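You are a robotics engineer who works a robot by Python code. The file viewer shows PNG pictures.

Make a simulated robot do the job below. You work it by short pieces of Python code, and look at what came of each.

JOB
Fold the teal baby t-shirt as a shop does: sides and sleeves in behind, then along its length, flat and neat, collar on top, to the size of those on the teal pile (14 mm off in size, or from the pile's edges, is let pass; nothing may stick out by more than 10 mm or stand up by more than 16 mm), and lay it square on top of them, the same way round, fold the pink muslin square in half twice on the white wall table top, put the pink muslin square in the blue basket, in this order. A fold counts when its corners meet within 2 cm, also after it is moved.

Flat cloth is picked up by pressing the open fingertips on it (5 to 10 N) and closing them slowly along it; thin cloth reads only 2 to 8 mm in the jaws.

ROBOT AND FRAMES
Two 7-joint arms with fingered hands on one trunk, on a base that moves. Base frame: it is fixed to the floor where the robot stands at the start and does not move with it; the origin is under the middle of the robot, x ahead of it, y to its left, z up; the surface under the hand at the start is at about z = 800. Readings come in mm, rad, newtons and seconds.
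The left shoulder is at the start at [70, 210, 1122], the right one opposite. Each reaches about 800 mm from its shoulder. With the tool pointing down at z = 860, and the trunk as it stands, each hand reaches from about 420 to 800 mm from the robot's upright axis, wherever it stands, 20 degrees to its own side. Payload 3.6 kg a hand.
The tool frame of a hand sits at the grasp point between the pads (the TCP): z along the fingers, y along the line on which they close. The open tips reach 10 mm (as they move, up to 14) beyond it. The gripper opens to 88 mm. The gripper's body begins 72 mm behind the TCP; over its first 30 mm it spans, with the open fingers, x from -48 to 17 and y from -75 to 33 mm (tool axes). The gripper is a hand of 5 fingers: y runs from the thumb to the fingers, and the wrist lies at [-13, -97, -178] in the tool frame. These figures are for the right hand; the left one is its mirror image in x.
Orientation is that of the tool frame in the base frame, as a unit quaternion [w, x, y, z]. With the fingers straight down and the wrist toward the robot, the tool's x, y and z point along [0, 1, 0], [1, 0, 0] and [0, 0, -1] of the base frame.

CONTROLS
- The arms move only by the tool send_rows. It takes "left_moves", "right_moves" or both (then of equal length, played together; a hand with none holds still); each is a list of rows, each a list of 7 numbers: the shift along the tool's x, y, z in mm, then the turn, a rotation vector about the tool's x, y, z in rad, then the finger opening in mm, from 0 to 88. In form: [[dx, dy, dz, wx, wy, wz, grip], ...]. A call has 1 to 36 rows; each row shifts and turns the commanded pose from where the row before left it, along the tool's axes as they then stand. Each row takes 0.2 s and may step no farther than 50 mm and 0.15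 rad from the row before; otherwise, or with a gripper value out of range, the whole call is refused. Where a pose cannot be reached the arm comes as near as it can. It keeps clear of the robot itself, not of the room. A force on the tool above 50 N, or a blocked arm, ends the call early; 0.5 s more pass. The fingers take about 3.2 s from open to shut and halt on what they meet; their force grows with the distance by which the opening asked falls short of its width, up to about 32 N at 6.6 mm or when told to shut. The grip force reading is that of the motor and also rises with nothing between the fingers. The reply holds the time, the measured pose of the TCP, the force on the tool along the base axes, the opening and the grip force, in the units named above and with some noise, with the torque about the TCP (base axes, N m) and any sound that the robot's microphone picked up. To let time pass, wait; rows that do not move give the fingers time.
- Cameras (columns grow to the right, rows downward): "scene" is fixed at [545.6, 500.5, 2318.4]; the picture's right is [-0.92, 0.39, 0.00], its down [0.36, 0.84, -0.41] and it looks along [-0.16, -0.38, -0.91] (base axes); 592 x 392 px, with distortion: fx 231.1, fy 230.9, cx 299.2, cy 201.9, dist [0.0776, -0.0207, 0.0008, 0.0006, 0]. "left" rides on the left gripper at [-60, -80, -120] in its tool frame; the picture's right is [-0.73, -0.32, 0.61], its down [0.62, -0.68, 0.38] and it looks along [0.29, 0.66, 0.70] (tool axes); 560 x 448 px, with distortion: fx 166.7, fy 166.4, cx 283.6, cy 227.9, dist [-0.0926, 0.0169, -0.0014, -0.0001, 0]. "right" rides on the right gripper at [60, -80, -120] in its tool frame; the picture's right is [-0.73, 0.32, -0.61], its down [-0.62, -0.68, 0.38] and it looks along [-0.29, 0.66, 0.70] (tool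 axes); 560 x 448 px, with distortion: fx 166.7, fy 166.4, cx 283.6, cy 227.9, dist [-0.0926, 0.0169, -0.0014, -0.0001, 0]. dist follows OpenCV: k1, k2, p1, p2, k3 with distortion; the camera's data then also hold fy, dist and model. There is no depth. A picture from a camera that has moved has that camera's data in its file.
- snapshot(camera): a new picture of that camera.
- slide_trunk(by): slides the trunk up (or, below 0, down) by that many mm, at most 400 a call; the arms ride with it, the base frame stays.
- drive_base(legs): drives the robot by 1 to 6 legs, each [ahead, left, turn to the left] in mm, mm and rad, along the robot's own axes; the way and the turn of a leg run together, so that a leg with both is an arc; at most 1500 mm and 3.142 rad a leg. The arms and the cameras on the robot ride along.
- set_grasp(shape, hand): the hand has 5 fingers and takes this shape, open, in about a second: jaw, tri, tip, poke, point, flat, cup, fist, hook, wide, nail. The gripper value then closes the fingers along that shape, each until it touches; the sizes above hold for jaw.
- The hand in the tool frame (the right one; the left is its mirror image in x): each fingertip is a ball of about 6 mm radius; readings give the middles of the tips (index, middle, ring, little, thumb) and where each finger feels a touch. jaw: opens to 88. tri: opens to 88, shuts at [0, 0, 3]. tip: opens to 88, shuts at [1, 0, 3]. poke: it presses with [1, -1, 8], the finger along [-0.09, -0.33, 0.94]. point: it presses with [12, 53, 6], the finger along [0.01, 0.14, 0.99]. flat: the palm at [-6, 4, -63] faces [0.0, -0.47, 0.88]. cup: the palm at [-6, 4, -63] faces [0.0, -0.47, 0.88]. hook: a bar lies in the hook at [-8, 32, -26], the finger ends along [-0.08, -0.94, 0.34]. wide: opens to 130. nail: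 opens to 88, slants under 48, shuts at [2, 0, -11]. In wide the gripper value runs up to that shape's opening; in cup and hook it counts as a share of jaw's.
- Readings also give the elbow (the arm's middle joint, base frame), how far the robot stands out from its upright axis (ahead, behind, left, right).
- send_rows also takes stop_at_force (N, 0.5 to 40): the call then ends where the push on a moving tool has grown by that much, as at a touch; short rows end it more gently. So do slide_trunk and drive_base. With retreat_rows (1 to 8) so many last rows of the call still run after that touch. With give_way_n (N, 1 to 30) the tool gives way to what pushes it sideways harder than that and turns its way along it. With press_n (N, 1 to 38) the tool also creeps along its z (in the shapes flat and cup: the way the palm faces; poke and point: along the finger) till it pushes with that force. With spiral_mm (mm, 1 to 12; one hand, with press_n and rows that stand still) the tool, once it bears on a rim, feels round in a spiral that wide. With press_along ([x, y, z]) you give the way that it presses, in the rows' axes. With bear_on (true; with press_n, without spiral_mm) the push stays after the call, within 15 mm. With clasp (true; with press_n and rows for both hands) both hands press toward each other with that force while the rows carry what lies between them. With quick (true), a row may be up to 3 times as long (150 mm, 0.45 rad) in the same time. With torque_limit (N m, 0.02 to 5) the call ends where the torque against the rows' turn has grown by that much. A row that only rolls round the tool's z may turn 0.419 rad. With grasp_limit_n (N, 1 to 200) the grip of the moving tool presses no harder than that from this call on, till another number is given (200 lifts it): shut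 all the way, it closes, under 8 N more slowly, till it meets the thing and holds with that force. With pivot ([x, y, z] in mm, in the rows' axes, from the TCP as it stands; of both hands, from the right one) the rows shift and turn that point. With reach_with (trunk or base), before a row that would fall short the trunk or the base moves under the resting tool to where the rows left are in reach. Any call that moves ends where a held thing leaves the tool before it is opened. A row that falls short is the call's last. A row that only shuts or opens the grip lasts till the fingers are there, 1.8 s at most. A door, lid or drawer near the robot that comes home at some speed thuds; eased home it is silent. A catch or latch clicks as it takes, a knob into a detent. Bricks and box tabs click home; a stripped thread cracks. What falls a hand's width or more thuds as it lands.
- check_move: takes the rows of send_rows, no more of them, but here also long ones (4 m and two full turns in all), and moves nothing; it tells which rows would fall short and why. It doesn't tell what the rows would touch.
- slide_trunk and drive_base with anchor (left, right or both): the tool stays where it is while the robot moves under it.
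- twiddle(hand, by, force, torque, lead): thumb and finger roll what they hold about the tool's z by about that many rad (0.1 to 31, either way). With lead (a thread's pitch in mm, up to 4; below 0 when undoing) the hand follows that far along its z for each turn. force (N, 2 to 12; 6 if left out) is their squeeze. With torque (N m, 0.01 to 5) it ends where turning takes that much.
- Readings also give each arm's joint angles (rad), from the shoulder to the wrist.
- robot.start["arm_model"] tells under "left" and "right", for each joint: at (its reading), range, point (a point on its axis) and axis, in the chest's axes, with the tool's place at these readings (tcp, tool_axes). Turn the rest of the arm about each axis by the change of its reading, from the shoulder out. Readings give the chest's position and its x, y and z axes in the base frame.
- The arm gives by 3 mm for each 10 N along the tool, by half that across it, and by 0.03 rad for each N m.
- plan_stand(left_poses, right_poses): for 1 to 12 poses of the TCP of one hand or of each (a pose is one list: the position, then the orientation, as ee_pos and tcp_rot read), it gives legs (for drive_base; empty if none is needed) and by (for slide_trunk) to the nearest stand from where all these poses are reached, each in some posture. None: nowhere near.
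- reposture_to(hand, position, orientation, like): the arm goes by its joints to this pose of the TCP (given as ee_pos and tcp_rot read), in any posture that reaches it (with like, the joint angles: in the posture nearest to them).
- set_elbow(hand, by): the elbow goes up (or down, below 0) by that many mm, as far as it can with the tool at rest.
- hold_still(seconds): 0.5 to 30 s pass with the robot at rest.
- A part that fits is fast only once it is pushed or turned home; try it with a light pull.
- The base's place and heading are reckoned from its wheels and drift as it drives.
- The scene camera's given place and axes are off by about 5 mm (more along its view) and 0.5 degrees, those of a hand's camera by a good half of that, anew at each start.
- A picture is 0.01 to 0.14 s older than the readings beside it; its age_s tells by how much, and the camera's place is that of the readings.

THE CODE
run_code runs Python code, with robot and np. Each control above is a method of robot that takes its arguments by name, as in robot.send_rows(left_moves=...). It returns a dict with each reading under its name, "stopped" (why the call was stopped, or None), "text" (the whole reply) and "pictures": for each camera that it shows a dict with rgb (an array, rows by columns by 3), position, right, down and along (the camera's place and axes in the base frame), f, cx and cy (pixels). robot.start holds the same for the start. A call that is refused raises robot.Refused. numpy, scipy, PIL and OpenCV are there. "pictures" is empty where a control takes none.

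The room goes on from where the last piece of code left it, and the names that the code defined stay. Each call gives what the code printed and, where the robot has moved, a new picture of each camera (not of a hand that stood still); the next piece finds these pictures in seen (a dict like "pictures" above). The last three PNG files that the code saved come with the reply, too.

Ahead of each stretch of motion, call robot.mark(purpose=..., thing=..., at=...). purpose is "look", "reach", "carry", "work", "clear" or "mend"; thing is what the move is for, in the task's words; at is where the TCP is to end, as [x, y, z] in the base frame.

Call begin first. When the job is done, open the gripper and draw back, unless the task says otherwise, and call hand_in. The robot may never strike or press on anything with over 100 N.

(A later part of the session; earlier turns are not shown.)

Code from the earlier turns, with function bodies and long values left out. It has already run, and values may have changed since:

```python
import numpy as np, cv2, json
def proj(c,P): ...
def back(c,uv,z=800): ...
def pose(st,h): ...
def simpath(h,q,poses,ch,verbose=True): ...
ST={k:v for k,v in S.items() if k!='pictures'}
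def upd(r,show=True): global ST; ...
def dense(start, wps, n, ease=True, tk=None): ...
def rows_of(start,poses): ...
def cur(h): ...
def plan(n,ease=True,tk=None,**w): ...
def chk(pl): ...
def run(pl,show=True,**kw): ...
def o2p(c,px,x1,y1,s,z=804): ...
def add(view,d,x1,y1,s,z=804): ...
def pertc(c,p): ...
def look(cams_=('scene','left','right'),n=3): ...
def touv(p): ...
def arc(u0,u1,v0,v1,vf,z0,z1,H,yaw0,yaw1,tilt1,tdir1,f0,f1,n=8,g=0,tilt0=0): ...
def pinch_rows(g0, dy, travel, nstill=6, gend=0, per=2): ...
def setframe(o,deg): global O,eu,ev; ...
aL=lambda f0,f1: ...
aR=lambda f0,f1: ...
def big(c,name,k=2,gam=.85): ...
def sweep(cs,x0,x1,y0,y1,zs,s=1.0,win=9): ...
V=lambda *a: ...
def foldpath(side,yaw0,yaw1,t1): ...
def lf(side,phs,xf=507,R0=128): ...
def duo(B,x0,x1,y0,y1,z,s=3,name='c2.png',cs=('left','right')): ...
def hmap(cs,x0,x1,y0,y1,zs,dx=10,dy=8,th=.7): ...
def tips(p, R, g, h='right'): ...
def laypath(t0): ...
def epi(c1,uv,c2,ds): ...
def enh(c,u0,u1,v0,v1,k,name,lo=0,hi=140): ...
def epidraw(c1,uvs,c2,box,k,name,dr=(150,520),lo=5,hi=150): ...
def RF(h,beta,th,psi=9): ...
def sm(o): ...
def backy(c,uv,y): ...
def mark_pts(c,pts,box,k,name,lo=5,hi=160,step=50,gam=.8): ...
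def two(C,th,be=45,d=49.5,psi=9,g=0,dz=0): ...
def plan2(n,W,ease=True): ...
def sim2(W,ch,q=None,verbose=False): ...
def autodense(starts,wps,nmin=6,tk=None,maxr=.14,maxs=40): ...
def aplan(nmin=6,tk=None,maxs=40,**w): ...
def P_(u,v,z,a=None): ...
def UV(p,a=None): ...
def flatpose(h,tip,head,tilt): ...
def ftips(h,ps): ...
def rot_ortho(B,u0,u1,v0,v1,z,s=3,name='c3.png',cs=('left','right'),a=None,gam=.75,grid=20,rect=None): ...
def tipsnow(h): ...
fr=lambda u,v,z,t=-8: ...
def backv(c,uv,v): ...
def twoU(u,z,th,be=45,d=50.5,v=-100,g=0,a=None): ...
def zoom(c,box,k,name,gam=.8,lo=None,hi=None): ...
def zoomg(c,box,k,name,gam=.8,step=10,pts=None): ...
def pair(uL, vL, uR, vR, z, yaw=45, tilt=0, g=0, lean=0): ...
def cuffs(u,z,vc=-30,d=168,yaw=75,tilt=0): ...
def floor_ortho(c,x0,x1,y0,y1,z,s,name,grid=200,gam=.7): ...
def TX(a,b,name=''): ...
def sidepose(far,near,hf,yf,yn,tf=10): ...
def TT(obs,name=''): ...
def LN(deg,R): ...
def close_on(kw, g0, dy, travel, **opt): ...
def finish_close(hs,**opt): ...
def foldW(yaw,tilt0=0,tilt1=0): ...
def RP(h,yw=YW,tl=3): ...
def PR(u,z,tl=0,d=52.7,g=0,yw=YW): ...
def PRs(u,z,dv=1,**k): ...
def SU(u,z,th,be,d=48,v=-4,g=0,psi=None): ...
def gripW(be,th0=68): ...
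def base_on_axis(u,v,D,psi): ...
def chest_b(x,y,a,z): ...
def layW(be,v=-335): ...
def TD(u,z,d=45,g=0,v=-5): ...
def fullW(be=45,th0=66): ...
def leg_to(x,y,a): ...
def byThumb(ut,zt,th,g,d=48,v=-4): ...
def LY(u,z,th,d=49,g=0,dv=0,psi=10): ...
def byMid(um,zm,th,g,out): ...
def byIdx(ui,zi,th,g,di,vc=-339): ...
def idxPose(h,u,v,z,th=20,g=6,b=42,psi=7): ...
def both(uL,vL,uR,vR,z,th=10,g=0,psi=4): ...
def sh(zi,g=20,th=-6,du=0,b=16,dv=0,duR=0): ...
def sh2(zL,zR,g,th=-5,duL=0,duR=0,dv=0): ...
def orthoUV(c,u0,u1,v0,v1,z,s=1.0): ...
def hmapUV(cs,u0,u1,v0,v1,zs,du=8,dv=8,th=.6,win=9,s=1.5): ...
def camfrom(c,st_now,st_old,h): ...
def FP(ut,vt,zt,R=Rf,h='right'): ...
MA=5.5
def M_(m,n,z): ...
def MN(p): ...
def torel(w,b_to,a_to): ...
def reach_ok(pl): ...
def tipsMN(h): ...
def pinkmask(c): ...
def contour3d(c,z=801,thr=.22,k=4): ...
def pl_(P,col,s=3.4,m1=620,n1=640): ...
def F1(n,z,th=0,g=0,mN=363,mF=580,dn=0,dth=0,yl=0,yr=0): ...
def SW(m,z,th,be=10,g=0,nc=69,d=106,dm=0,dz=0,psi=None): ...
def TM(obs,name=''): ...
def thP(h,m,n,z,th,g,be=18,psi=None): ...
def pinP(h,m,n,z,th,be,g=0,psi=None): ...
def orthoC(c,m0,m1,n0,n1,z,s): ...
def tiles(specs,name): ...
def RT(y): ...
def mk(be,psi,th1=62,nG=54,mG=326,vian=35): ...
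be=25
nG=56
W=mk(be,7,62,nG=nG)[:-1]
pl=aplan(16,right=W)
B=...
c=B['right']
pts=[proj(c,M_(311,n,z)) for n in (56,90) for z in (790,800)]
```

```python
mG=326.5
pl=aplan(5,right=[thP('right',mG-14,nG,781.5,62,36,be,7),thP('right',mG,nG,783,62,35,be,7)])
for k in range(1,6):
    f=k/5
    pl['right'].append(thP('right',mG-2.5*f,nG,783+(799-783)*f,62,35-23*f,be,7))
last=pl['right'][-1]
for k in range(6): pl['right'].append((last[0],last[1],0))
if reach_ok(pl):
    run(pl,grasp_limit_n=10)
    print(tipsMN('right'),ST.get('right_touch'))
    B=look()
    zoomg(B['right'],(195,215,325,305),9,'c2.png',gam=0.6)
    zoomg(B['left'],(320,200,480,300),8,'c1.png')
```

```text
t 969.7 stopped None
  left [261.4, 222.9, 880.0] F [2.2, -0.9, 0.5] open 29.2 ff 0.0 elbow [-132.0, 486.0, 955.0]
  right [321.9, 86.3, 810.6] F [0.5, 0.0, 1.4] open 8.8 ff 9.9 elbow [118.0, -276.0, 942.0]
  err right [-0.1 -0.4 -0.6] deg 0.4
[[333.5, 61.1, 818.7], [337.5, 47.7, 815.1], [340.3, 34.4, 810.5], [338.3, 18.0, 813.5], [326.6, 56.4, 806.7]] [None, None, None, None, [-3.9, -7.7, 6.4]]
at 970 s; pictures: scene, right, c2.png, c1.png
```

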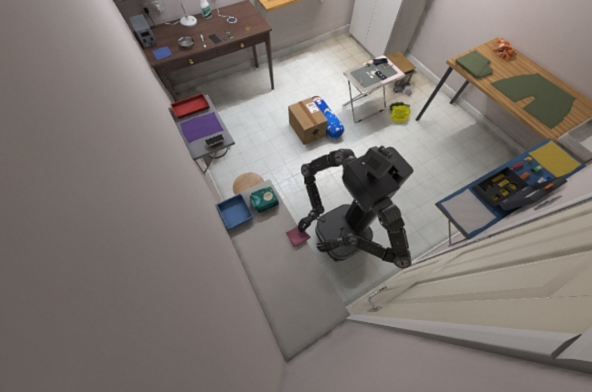

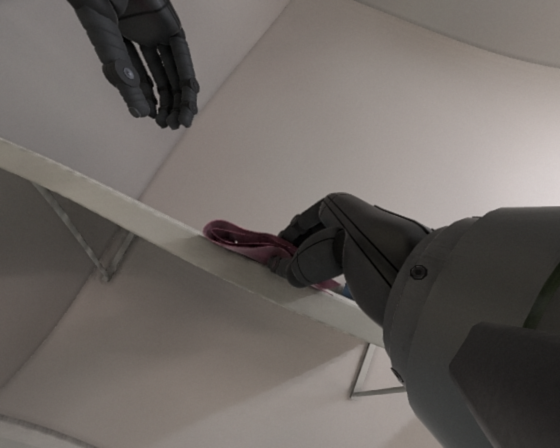

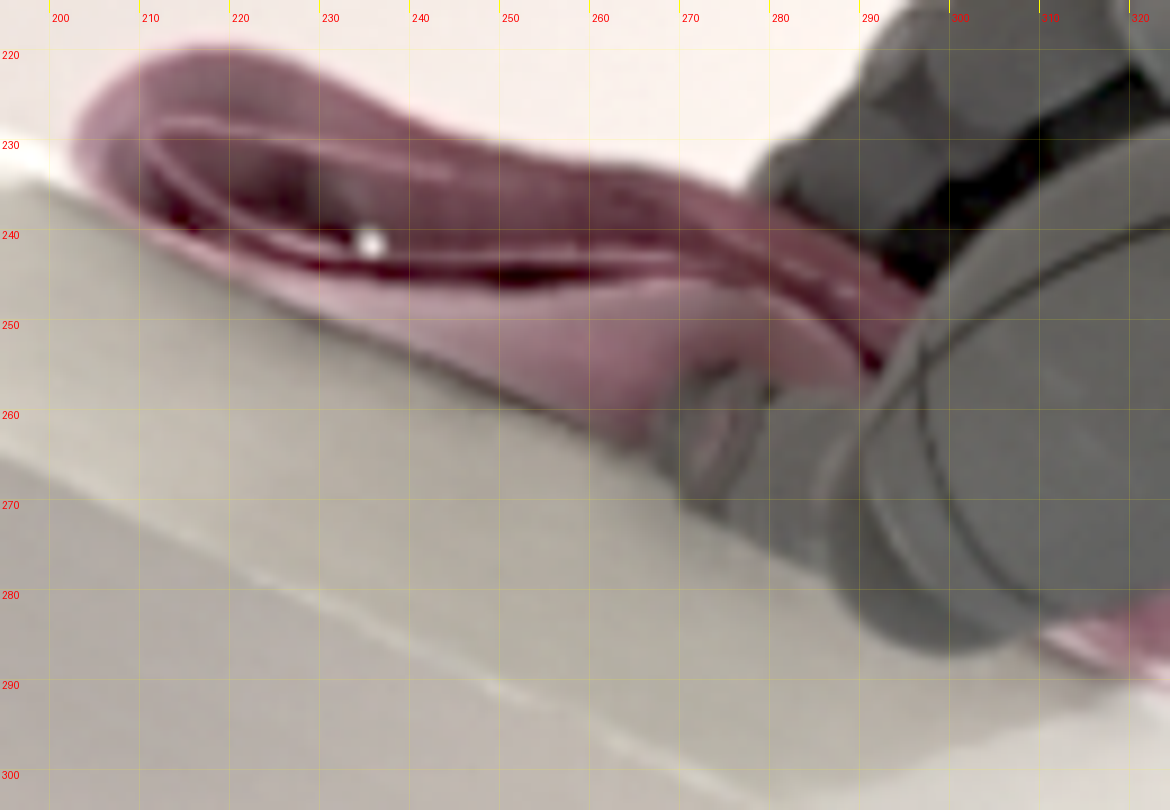

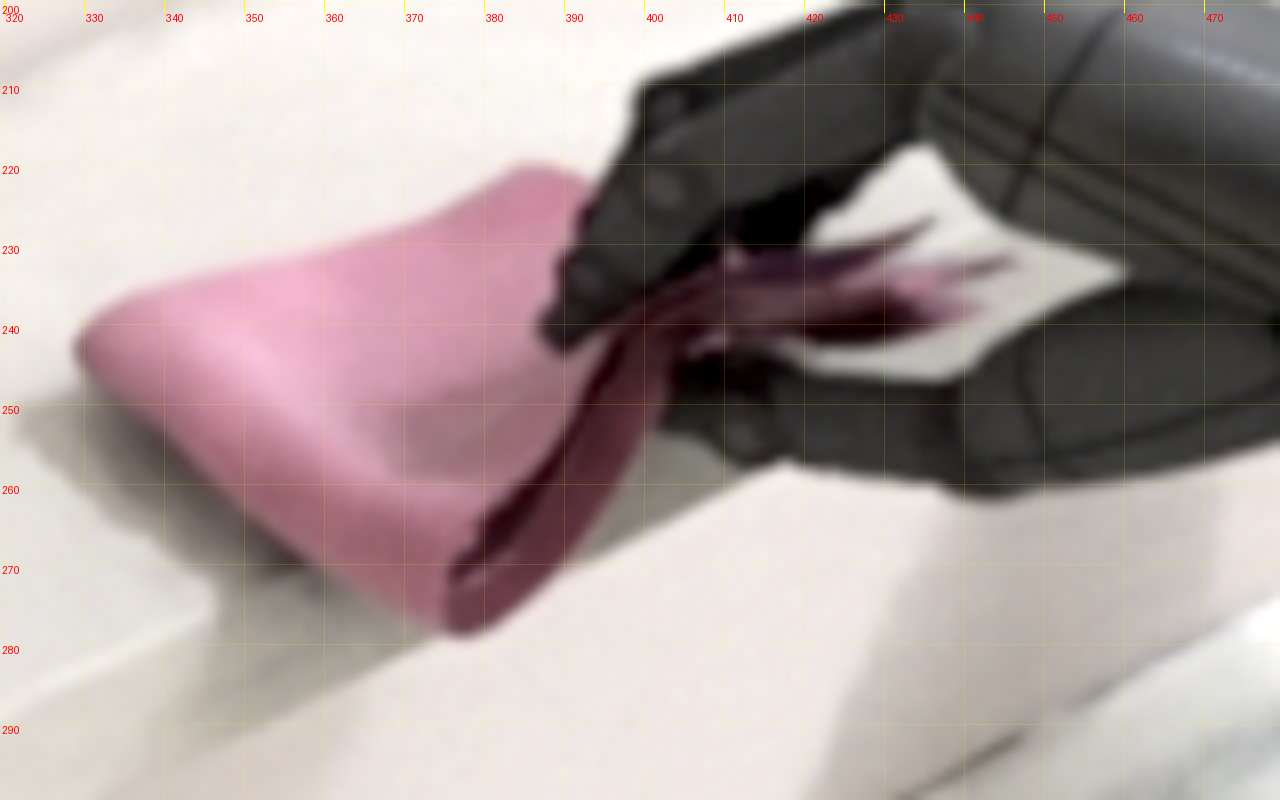

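```python
pc=cur('right'); pin0=MN(pc[0]+pc[1]@V(0,0,3.5)); print(pin0)
n0=pin0[1]
W=[pinP('right',336,n0,835,56,be,0,7),pinP('right',362,n0,885,45,be,0,7),pinP('right',392,n0,935,36,be,0,7),pinP('right',410,n0,985,32,be,0,7)]
pl=aplan(14,right=W)
if reach_ok(pl):
    robot.mark(purpose='carry',thing='pink muslin square',at=[float(x) for x in P_(620,-355,828)])
    run(pl)
    print(tipsMN('right'),ST.get('right_touch'))
    B=look()
    big(B['right'],'c2.png');big(B['left'],'c1.png')
```

```text
[331.4  56.6 809.1]
t 973.1 stopped None
  left [261.4, 222.8, 880.0] F [2.1, -0.7, 0.5] open 29.2 ff 0.1 elbow [-131.9, 486.0, 956.0]
  right [400.9, 93.2, 988.1] F [0.0, 0.4, 0.5] open 8.5 ff 10.4 elbow [200.0, -302.0, 1059.0]
  err right [-0.3 -0.8  0.4] deg 0.3
[[415.2, 60.4, 992.3], [417.8, 46.9, 987.8], [418.2, 34.1, 982.4], [417.1, 17.9, 985.8], [404.3, 55.7, 985.7]] [None, None, None, None, [-3.9, -7.7, 6.4]]
at 973 s; pictures: scene, right, c2.png, c1.png
```

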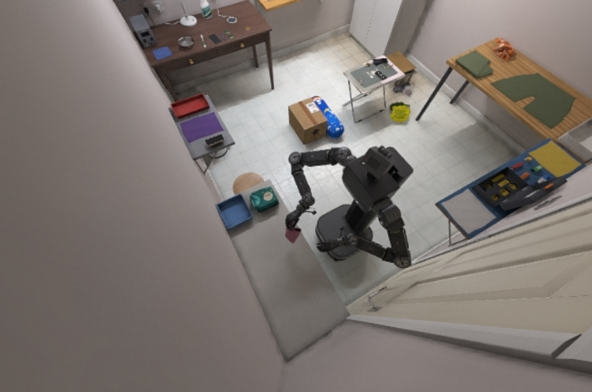

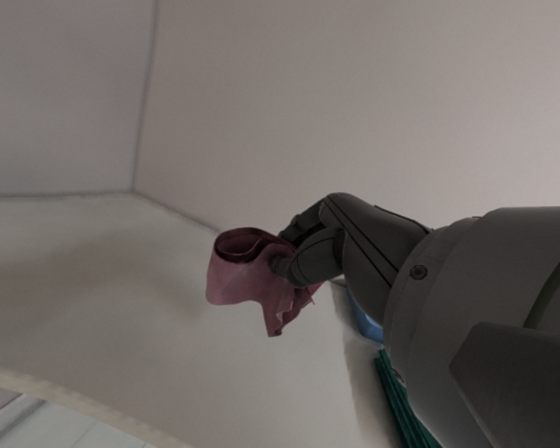

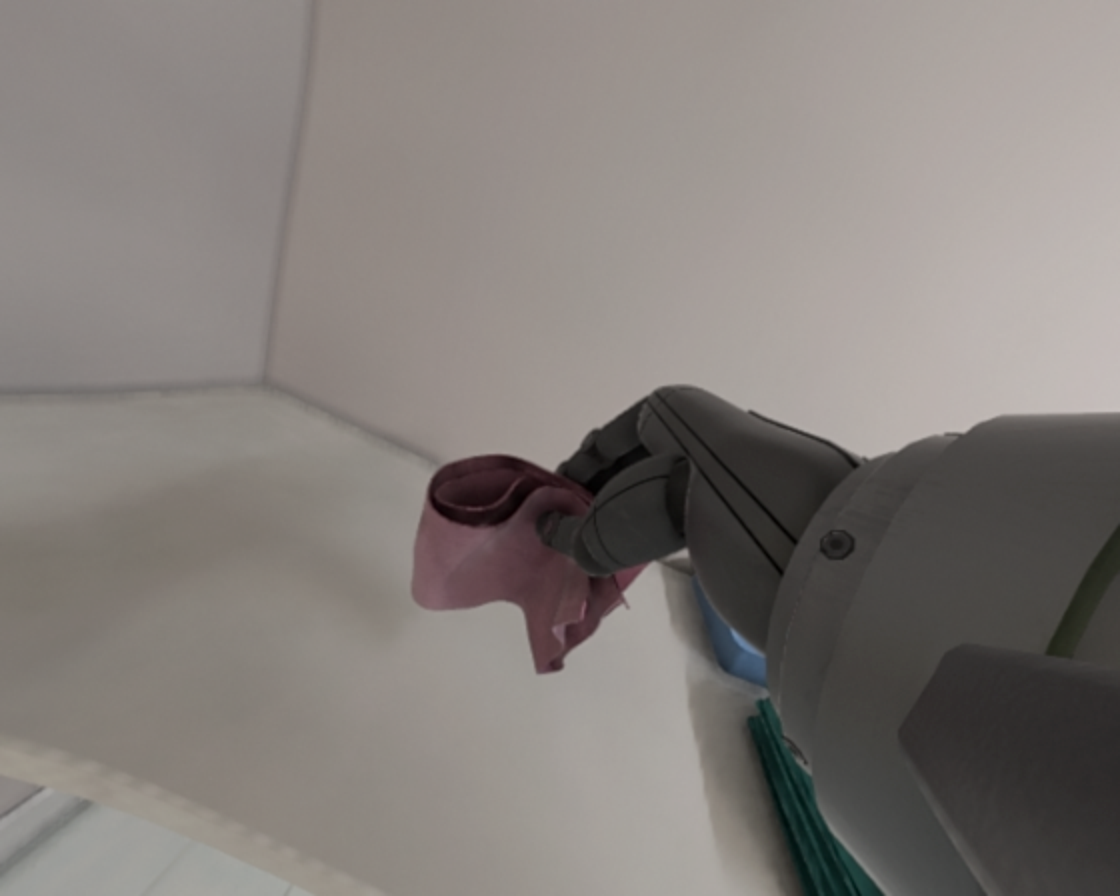

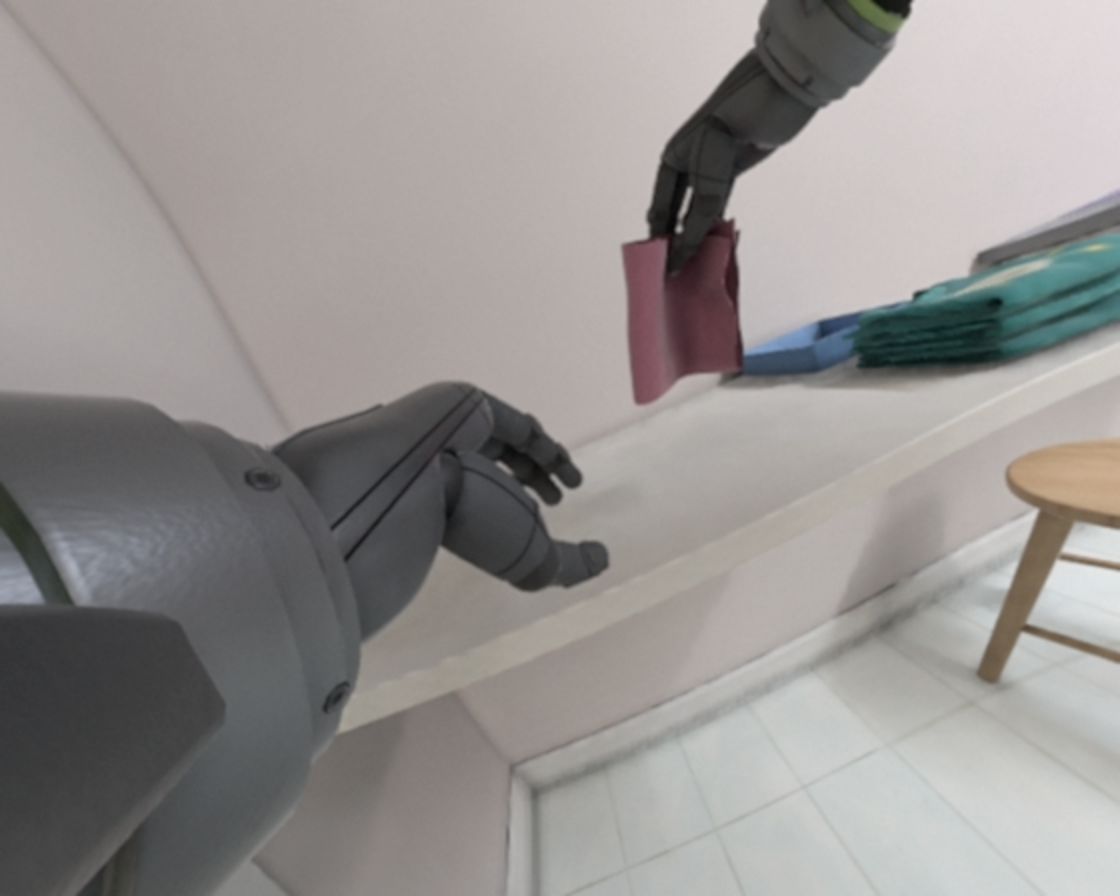

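```python
B=look(n=5)
zoomg(B['right'],(195,215,335,345),7,'c2.png',gam=0.55)
zoomg(B['left'],(295,95,395,210),8,'c1.png',gam=0.55)
c=B['scene']; print(proj(c,M_(430,56,930)))
zoomg(c,(270,210,320,255),18,'c3.png')
```

```text
[288.1 234.2]
at 973 s; pictures: c2.png, c1.png, c3.png
```

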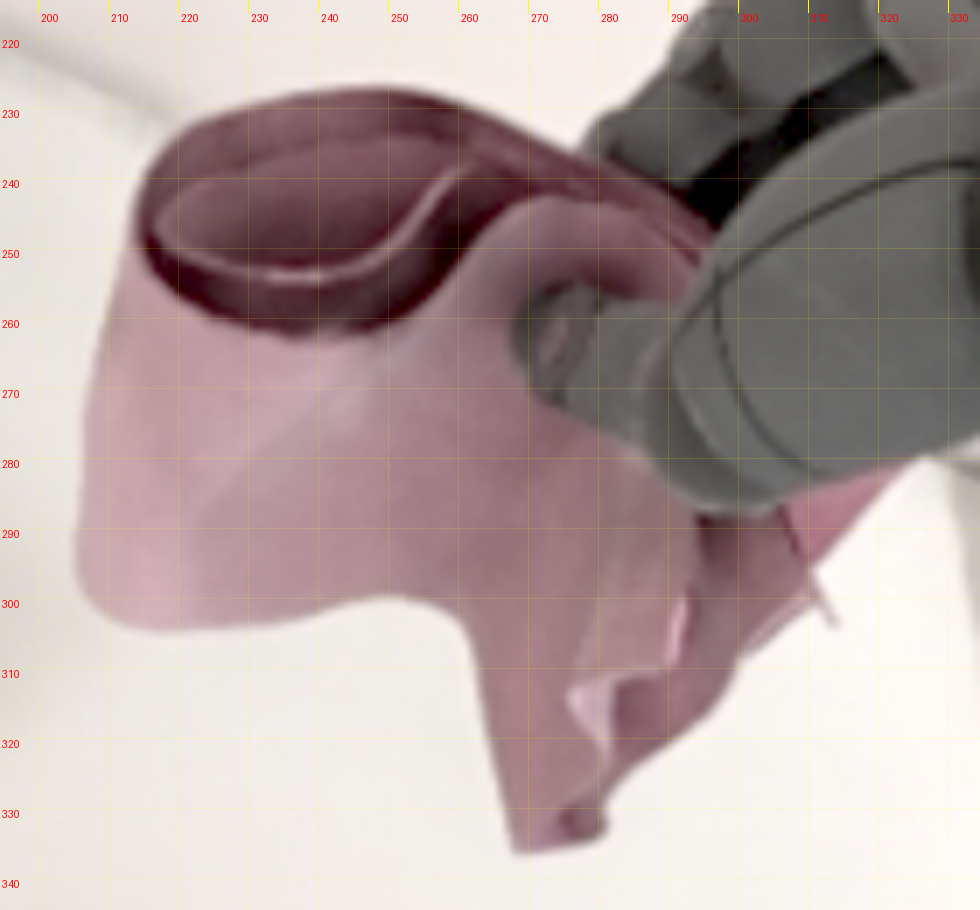

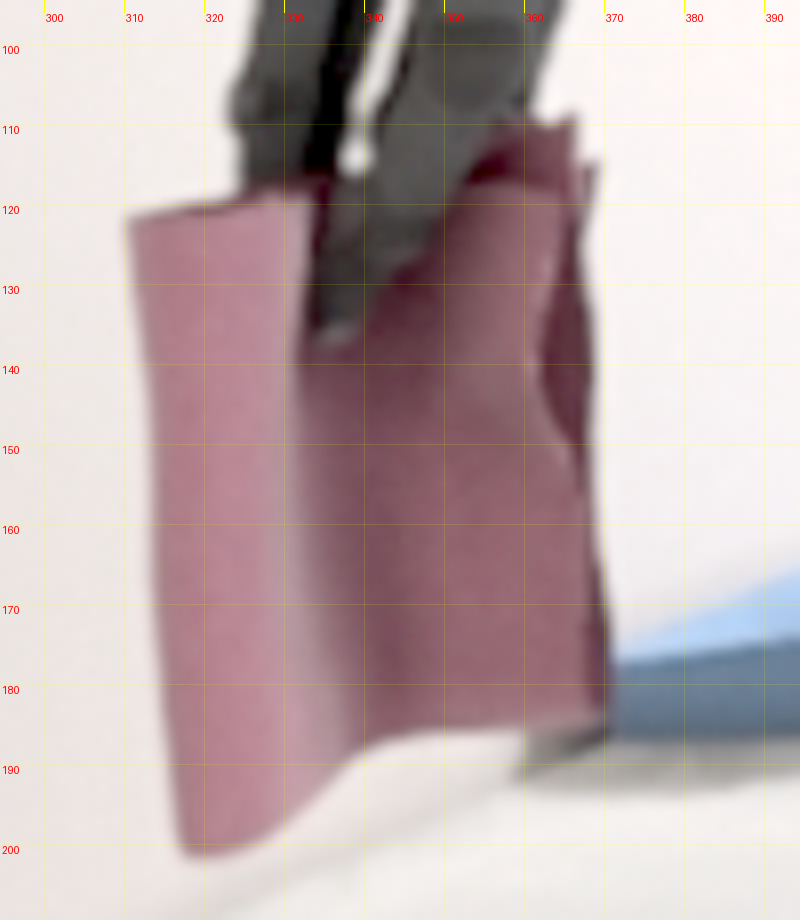

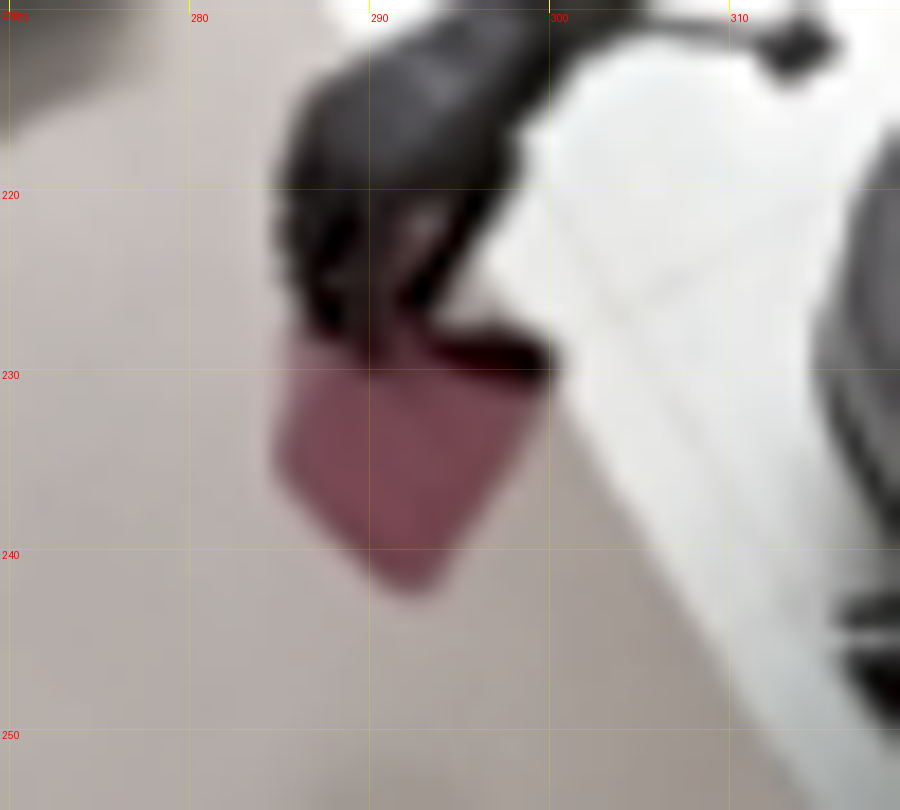

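```python
L,Rr,S=B['left'],B['right'],B['scene']
TM([(L,(369.5,184.5)),(Rr,(268,336))],'bottom right inner')
TM([(L,(318,201)),(Rr,(207,301))],'bottom left')
TM([(L,(318,201)),(Rr,(207,301)),(S,(292.5,242.5))],'bottom left 3')
TM([(L,(311,121.5)),(Rr,(215,240))],'top left')
TM([(L,(341,187.5)),(Rr,(256,301))],'bottom mid')
TM([(L,(365,119)),(Rr,(291,310))],'top right bottom layer')
TM([(L,(369,114.5)),(Rr,(314,304))],'top right 2')
TM([(L,(366,108.5)),(Rr,(326,279))],'top right top layer')
TM([(L,(362,140)),(Rr,(276,314))],'curl')
for nm,uv in (('scene ridge bottom',(284.5,235)),('bl',(292.5,242.5))):
    for z in (880,895): print(nm,z,np.round(MN(back(S,np.array(uv),z))))
```

```text
bottom right inner [411.6  26.5 886.8] [[-1.5, 0.0], [1.0, 2.1]]
bottom left [418.5 114.  892. ] [[1.7, 0.3], [-1.1, -2.2]]
bottom left 3 [423.4 111.2 890.8] [[2.6, 0.1], [3.0, -3.0], [0.7, 0.6]]
top left [ 367.6  100.1 1001.7] [[0.5, 0.2], [-0.4, -0.9]]
bottom mid [448.4  58.4 895.1] [[-0.0, -0.0], [0.0, 0.0]]
top right bottom layer [362.1  32.4 979.5] [[-0.3, 0.0], [0.3, 0.5]]
top right 2 [371.6  17.8 984.8] [[-0.2, 0.0], [0.2, 0.3]]
top right top layer [386.3  11.9 997.8] [[-2.2, 0.2], [2.2, 3.4]]
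curl [376.2  37.3 956.9] [[-0.8, 0.0], [0.7, 1.2]]
scene ridge bottom 880 [[447.  36. 880.]]
scene ridge bottom 895 [[448.  40. 895.]]
bl 880 [[424. 103. 880.]]
bl 895 [[426. 107. 895.]]
at 973 s; pictures: none, as the robot has not moved
```

```python
def pinU(u,v,z,th,be_,psi,g=0):
    R=RF('right',be_,th,psi); return (P_(u,v,z)-R@V(0,0,3.5),R,g)
q0=np.array(ST['right_joint angles'])
def lay(psi=-83):
    return [pinU(630,-300,1000,5,25,psi),pinU(630,-295,910,-5,25,psi),pinU(630,-345,870,-15,25,psi),pinU(630,-395,828,-15,25,psi),pinU(630,-425,880,-15,25,psi)]
for (x,y,a) in [(0,50,0.112),(40,50,0.0),(40,0,0.112),(40,0,-0.1),(40,0,-0.3),(40,-60,-0.2),(40,-60,-0.4),(0,0,-0.3),(60,40,-0.3),(60,-120,-0.3),(0,-60,-0.2)]:
    ch=chest_b(x,y,a,1171)
    o=simpath('right',q0,[w[:2] for w in lay()],ch,False)
    print((x,y,a),sm(o),np.round(o[3][0],2),np.round(o[3][3][3]))
```

```text
(0, 50, 0.112) 76/0.02 0/0.10 0/0.25 0/0.35 0/0.27 [ 1.4  0.8 -1.8  1.1  1.  -1.1  2.4] [ 345. -322. 1114.]
(40, 50, 0.0) 85/0.02 0/0.09 0/0.23 0/0.31 0/0.24 [ 1.4  0.7 -1.8  1.2  0.9 -1.1  2.5] [ 355. -343. 1116.]
(40, 0, 0.112) 142/0.02 0/0.06 0/0.18 0/0.24 0/0.17 [ 1.4  0.8 -1.8  1.4  0.9 -1.2  2.6] [ 381. -381. 1124.]
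(40, 0, -0.1) 101/0.02 0/0.11 0/0.22 0/0.28 0/0.21 [ 1.4  0.5 -1.8  1.1  1.  -1.1  2.5] [ 360. -355. 1114.]
(40, 0, -0.3) 76/0.02 0/0.11 0/0.25 0/0.34 0/0.26 [ 1.4  0.1 -1.8  0.8  1.  -1.1  2.3] [ 334. -307. 1097.]
(40, -60, -0.2) 142/0.02 0/0.09 0/0.21 0/0.26 0/0.18 [ 1.4  0.1 -1.9  0.9  1.  -1.1  2.5] [ 360. -360. 1109.]
(40, -60, -0.4) 110/0.02 57/0.02 0/0.12 0/0.03 0/0.22 [ 1.3 -0.4 -1.6  0.2  0.9 -1.   2.1] [ 320. -255. 1087.]
(0, 0, -0.3) 58/0.02 0/0.14 0/0.22 17/0.27 12/0.28 [ 1.3 -0.1 -1.7  0.3  1.1 -1.   2. ] [ 303. -243. 1087.]
(60, 40, -0.3) 69/0.02 0/0.12 0/0.26 0/0.34 0/0.26 [ 1.4  0.2 -1.8  0.9  1.  -1.1  2.3] [ 338. -313. 1103.]
(60, -120, -0.3) 273/0.02 232/0.02 113/0.02 32/0.02 40/0.02 [ 0.8 -0.4 -0.4  0.8 -0.4 -1.4  1.9] [ 316. -295.  996.]
(0, -60, -0.2) 86/0.02 0/0.10 0/0.23 0/0.33 0/0.25 [ 1.3 -0.1 -1.7  0.4  1.1 -1.1  2.2] [ 326. -288. 1090.]
at 973 s; pictures: none, as the robot has not moved
```

```python
def lay2(psi=-83):
    return [pinU(610,-130,980,18,25,-25),pinU(625,-230,975,2,25,-65),pinU(630,-295,965,-8,25,psi),pinU(630,-295,910,-10,25,psi),pinU(630,-345,870,-15,25,psi),pinU(630,-395,828,-15,25,psi),pinU(630,-425,880,-15,25,psi)]
for (x,y,a) in [(0,65,0.112),(15,66,0.112),(15,50,0.0),(15,50,-0.1),(30,60,-0.15),(-10,50,0.05)]:
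    ch=chest_b(x,y,a,1171)
    o=simpath('right',q0,[w[:2] for w in lay2()],ch,False)
    print((x,y,a),sm(o),np.round(o[5][0],2),np.round(o[5][3][3]))
print(UV(cur('right')[0]),UV(cur('left')[0]))
```

```text
(0, 65, 0.112) 0/0.03 19/0.02 0/0.03 0/0.10 0/0.24 0/0.36 0/0.28 [ 1.3  0.8 -1.7  1.1  1.  -1.1  2.3] [ 340. -313. 1110.]
(15, 66, 0.112) 8/0.02 25/0.02 0/0.02 0/0.09 0/0.23 0/0.34 0/0.27 [ 1.3  0.9 -1.7  1.2  0.9 -1.1  2.4] [ 346. -325. 1114.]
(15, 50, 0.0) 4/0.02 20/0.02 0/0.04 0/0.11 0/0.23 0/0.33 0/0.26 [ 1.4  0.6 -1.8  1.1  1.  -1.1  2.4] [ 342. -321. 1108.]
(15, 50, -0.1) 0/0.05 12/0.02 0/0.06 0/0.13 0/0.25 0/0.36 0/0.28 [ 1.3  0.5 -1.7  0.9  1.  -1.1  2.3] [ 334. -302. 1102.]
(30, 60, -0.15) 0/0.05 12/0.03 0/0.06 0/0.13 0/0.25 0/0.35 0/0.28 [ 1.4  0.4 -1.7  0.9  1.  -1.1  2.3] [ 334. -302. 1102.]
(-10, 50, 0.05) 0/0.05 15/0.02 0/0.04 0/0.12 0/0.25 0/0.36 0/0.29 [ 1.3  0.6 -1.7  1.   1.  -1.1  2.3] [ 335. -304. 1105.]
[411.3  15.  988.1] [299.1 168.8 880. ]
at 973 s; pictures: none, as the robot has not moved
```

```python
def lay3(psi=-83,bb=25):
    return [pinU(600,-100,965,14,25,-20),pinU(622,-210,965,-4,25,-58),pinU(630,-290,962,-12,bb,psi),pinU(630,-295,910,-12,bb,psi),pinU(630,-345,870,-15,bb,psi),pinU(630,-395,828,-15,bb,psi),pinU(630,-425,880,-15,bb,psi)]
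for z in (1171,1220,1260):
  for (x,y,a) in [(0,60,0.112),(15,55,0.0),(25,55,-0.08)]:
    ch=chest_b(x,y,a,z)
    o=simpath('right',q0,[w[:2] for w in lay3()],ch,False)
    print(z,(x,y,a),sm(o),np.round(o[5][0],2),np.round(o[5][3][3]))
```

```text
1171 (0, 60, 0.112) 0/0.07 7/0.02 0/0.03 0/0.10 0/0.23 0/0.35 0/0.27 [ 1.3  0.8 -1.7  1.1  1.  -1.1  2.3] [ 341. -316. 1109.]
1171 (15, 55, 0.0) 0/0.06 5/0.03 0/0.04 0/0.11 0/0.23 0/0.34 0/0.26 [ 1.3  0.7 -1.7  1.1  1.  -1.1  2.3] [ 341. -318. 1107.]
1171 (25, 55, -0.08) 0/0.07 4/0.04 0/0.05 0/0.12 0/0.23 0/0.34 0/0.26 [ 1.4  0.5 -1.7  1.   1.  -1.1  2.3] [ 339. -315. 1104.]
1220 (0, 60, 0.112) 0/0.14 10/0.02 0/0.03 0/0.12 0/0.27 0/0.41 0/0.33 [ 1.2  0.7 -1.6  1.   0.9 -1.   2.3] [ 341. -299. 1122.]
1220 (15, 55, 0.0) 0/0.13 10/0.02 0/0.04 0/0.12 0/0.26 0/0.40 0/0.32 [ 1.2  0.6 -1.6  0.9  0.9 -1.   2.3] [ 340. -300. 1118.]
1220 (25, 55, -0.08) 0/0.14 9/0.02 0/0.04 0/0.12 0/0.26 0/0.40 0/0.32 [ 1.2  0.5 -1.6  0.9  0.9 -1.   2.3] [ 337. -295. 1115.]
1260 (0, 60, 0.112) 0/0.20 12/0.02 2/0.03 0/0.13 0/0.30 0/0.47 0/0.39 [ 1.   0.7 -1.4  0.8  0.8 -0.9  2.2] [ 340. -277. 1131.]
1260 (15, 55, 0.0) 0/0.20 15/0.02 1/0.03 0/0.12 0/0.29 0/0.46 0/0.37 [ 1.1  0.5 -1.5  0.8  0.8 -0.9  2.2] [ 338. -276. 1128.]
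1260 (25, 55, -0.08) 0/0.21 14/0.02 1/0.03 0/0.13 0/0.29 0/0.47 0/0.37 [ 1.1  0.4 -1.5  0.7  0.8 -0.9  2.2] [ 336. -268. 1126.]
at 973 s; pictures: none, as the robot has not moved
```

```python
r=robot.drive_base(legs=[[145,0,0]]); upd(r)
print(ST['robot x, y, heading'],ST['chest position'],UV(cur('right')[0]))
B=look()
big(B['right'],'c2.png');big(B['left'],'c1.png')
W=lay3()
for k in (3,4,6):
    pl=aplan(12,right=W[:k]); print(k,len(pl['right']),reach_ok(pl))
```

```text
t 975.1 stopped None
  left [405.9, 239.7, 879.5] F [1.9, -0.9, 0.6] open 29.2 ff 0.0 elbow [11.0, 503.0, 955.0]
  right [545.4, 110.3, 987.6] F [-0.3, 0.5, 0.6] open 8.5 ff 9.8 elbow [343.0, -285.0, 1060.0]
[8.1, 74.7, 0.118] [10.6, 70.7, 1171.6] [556.4   4.2 987.6]
3 24 True
4 26 True
6 32 True
at 976 s; pictures: scene, right, left, c2.png, c1.png
```

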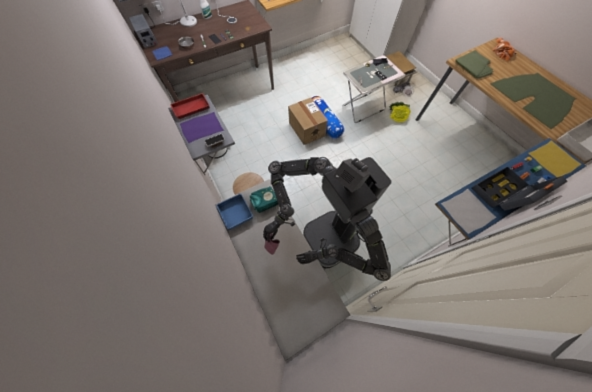

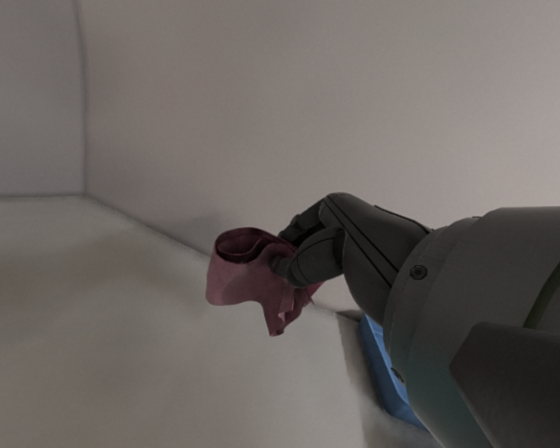

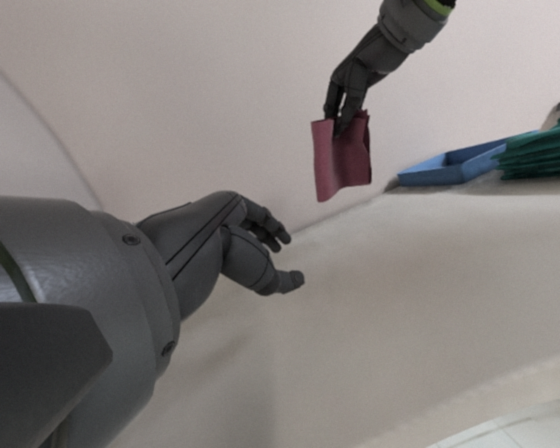

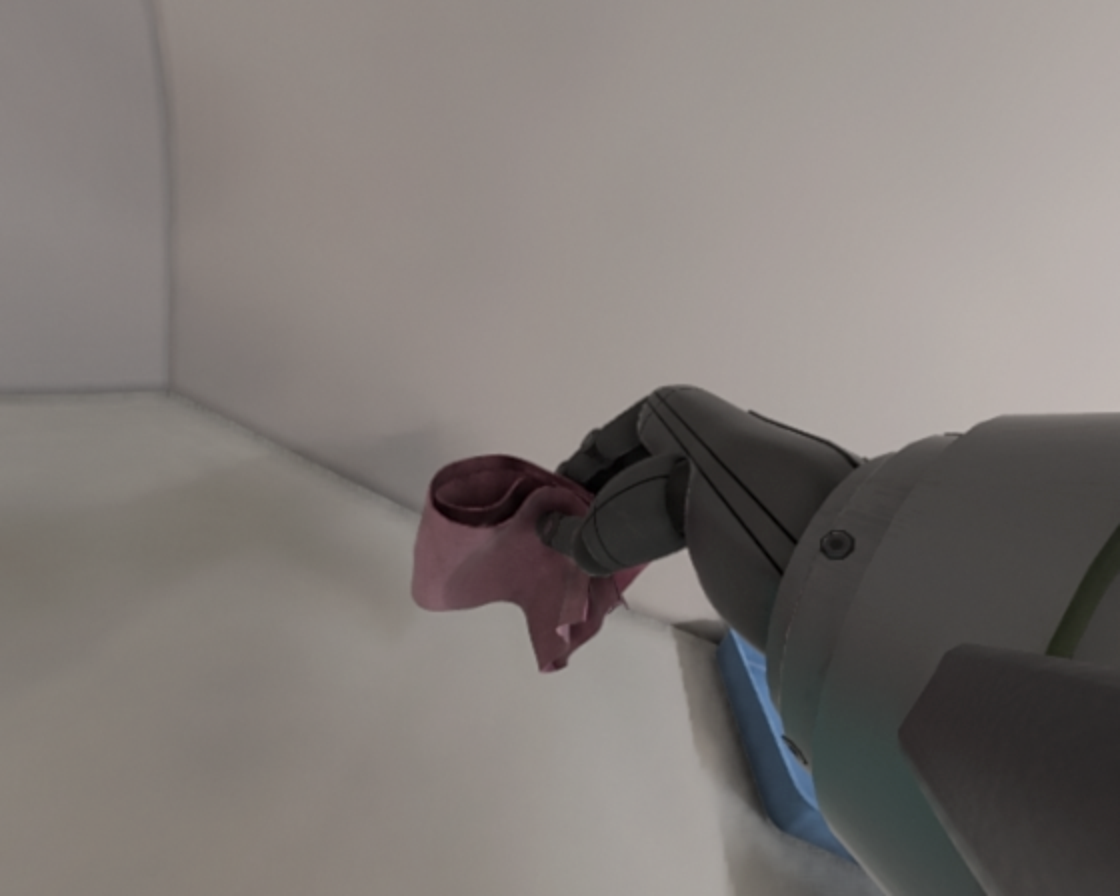

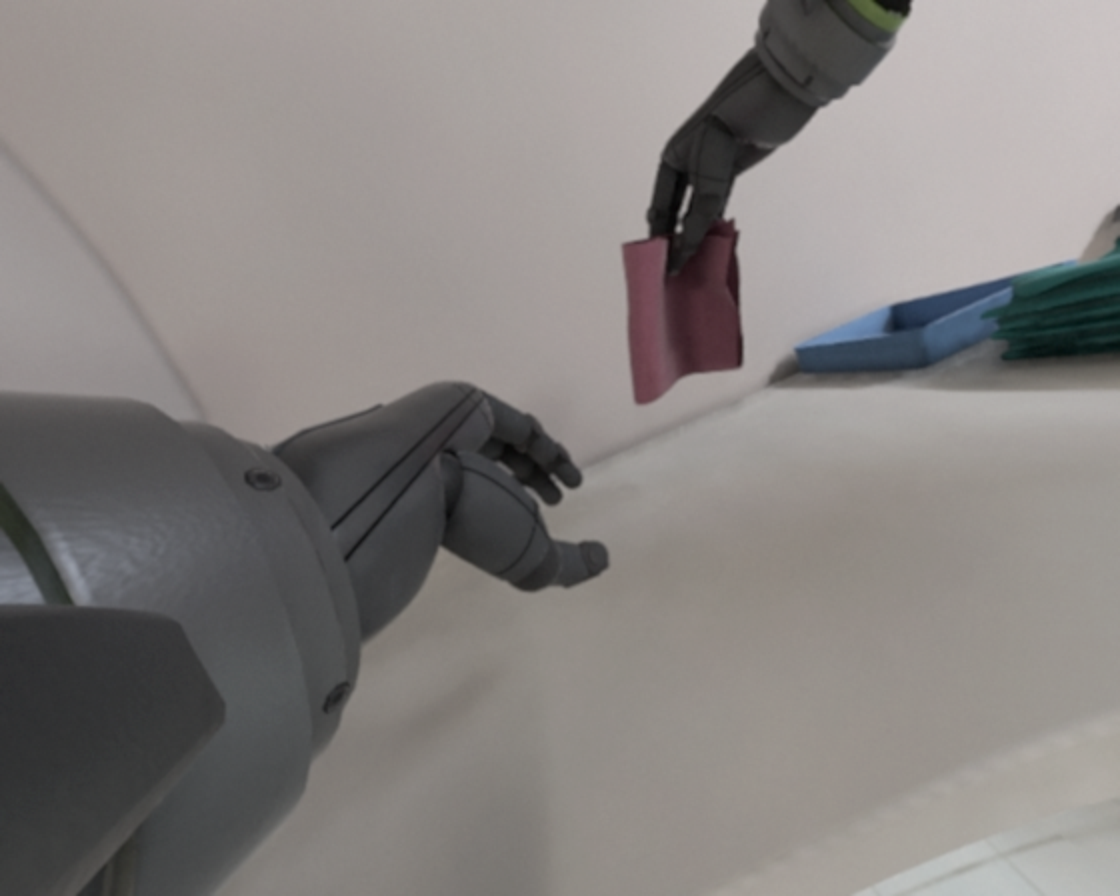

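```python
W=[pinU(598,-100,980,16,25,-20),pinU(622,-210,976,-2,25,-56),pinU(632,-298,968,-11,25,-83)]
pl=aplan(22,right=W)
if reach_ok(pl):
    run(pl)
    B=look(n=4)
    big(B['right'],'c2.png')
    zoomg(B['left'],(380,60,540,210),6,'c1.png')
    rot_ortho(B,500,800,-500,-200,844,s=2.3,name='c3.png',cs=('right','scene'))
    print(ST['right_joint angles'])
```

```text
t 981.1 stopped None
  left [404.8, 239.3, 880.1] F [2.1, -1.1, 0.5] open 29.2 ff 0.0 elbow [11.0, 503.0, 956.0]
  right [674.7, -173.4, 972.1] F [-0.4, 0.0, 0.5] open 2.0 ff 10.0 elbow [357.0, -293.0, 1225.0]
  err right [-1.2 -0.7  1. ] deg 0.2
[1.855, 0.752, -2.096, 1.499, 1.183, -1.325, 2.581]
at 981 s; pictures: scene, right, c2.png, c1.png, c3.png
```

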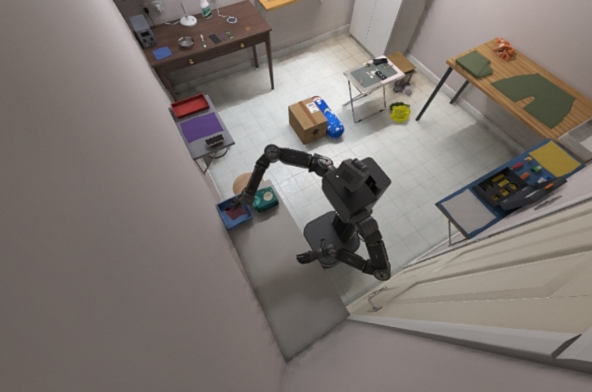

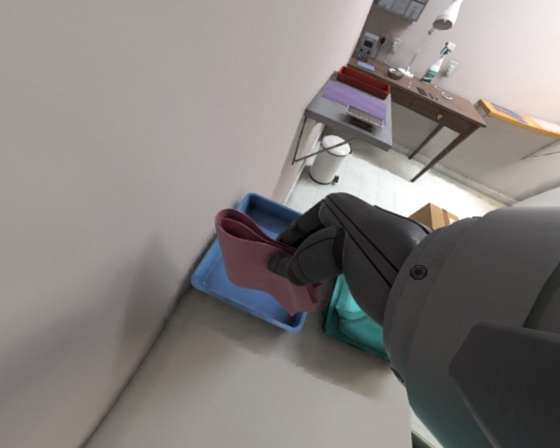

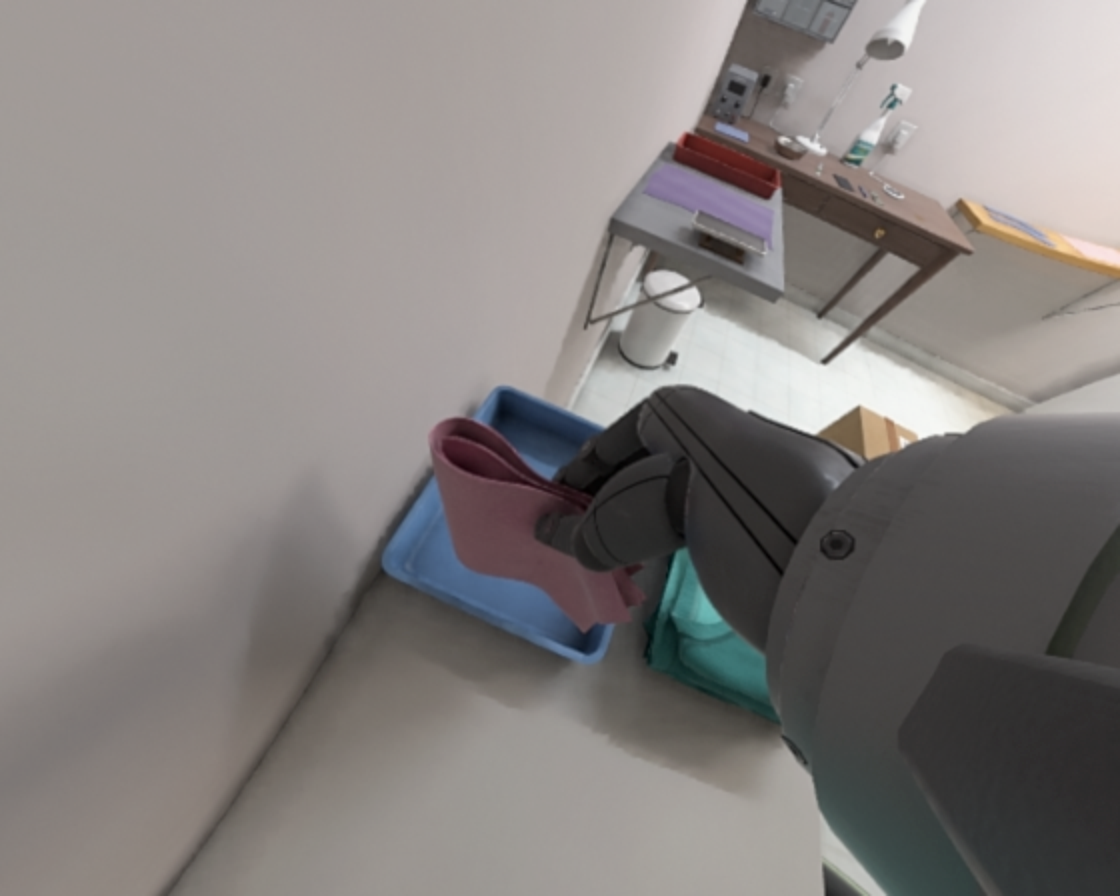

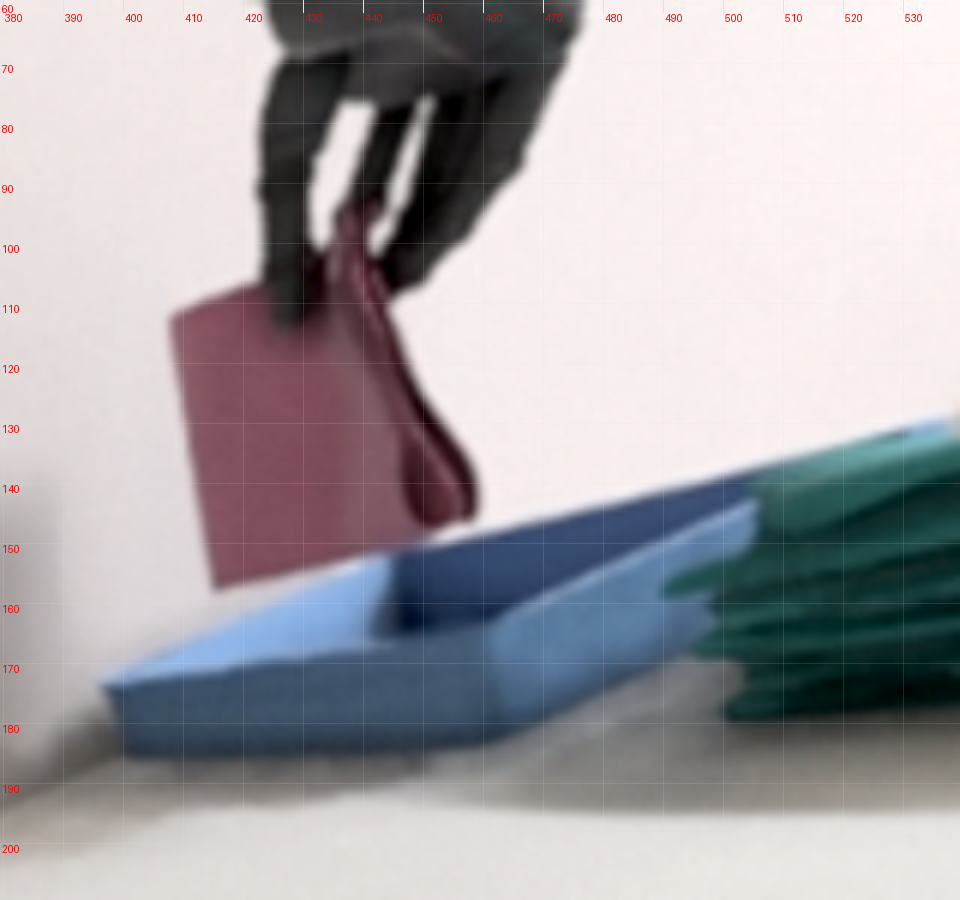

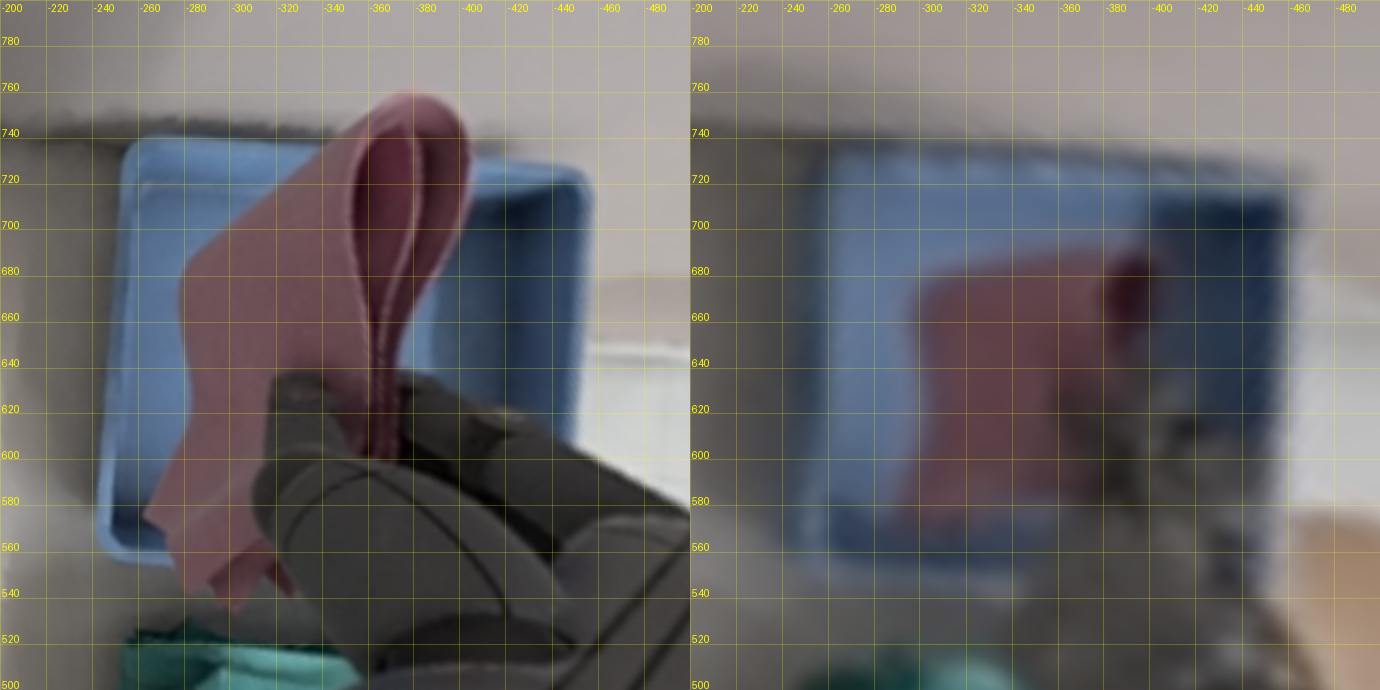

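```python
print(ST['right_touch'], [np.round(UV(np.array(x)),1).tolist() for x in ST['right_fingertips']] if not isinstance(ST['right_fingertips'],dict) else ST['right_fingertips'])
zoomg(B['right'],(185,185,335,340),7,'c2.png',gam=0.6)
L,Rr,S=B['left'],B['right'],B['scene']
print(np.round(UV(Rr['position'] if 'position' in Rr else Rr['pos'])))
TT([(L,(415,158)),(Rr,(231,283))],'bottom far (tube)')
TT([(L,(451,147)),(Rr,(292,316))],'bottom near')
TT([(L,(408,112)),(Rr,(216,222))],'top far')
for nm,uv in (('rim far-left',(192,285)),('rim near-left',(298,331)),('rim far-right',(249,193))):
    print(nm,np.round(UV(back(Rr,np.array(uv,float),844))))
```

```text
[None, None, None, None, [-3.9, -7.7, 6.4]] [[5.9, 6.3, 4.1], [-7.1, 9.0, 2.5], [-23.2, 7.0, 0.0], [-34.7, 9.1, -9.9], [-0.9, -5.1, 2.0]]
[ 635. -245. 1118.]
bottom far (tube) [ 675. -274.  875.] [[0.1, -0.0], [-0.1, 0.0]]
bottom near [ 580. -262.  881.] [[-1.6, 0.8], [2.0, -0.7]]
top far [ 687. -300.  994.] [[-0.4, 0.2], [1.1, -0.2]]
rim far-left [[ 733. -255.  844.]]
rim near-left [[ 560. -245.  844.]]
rim far-right [[ 724. -453.  844.]]
at 981 s; pictures: c2.png
```

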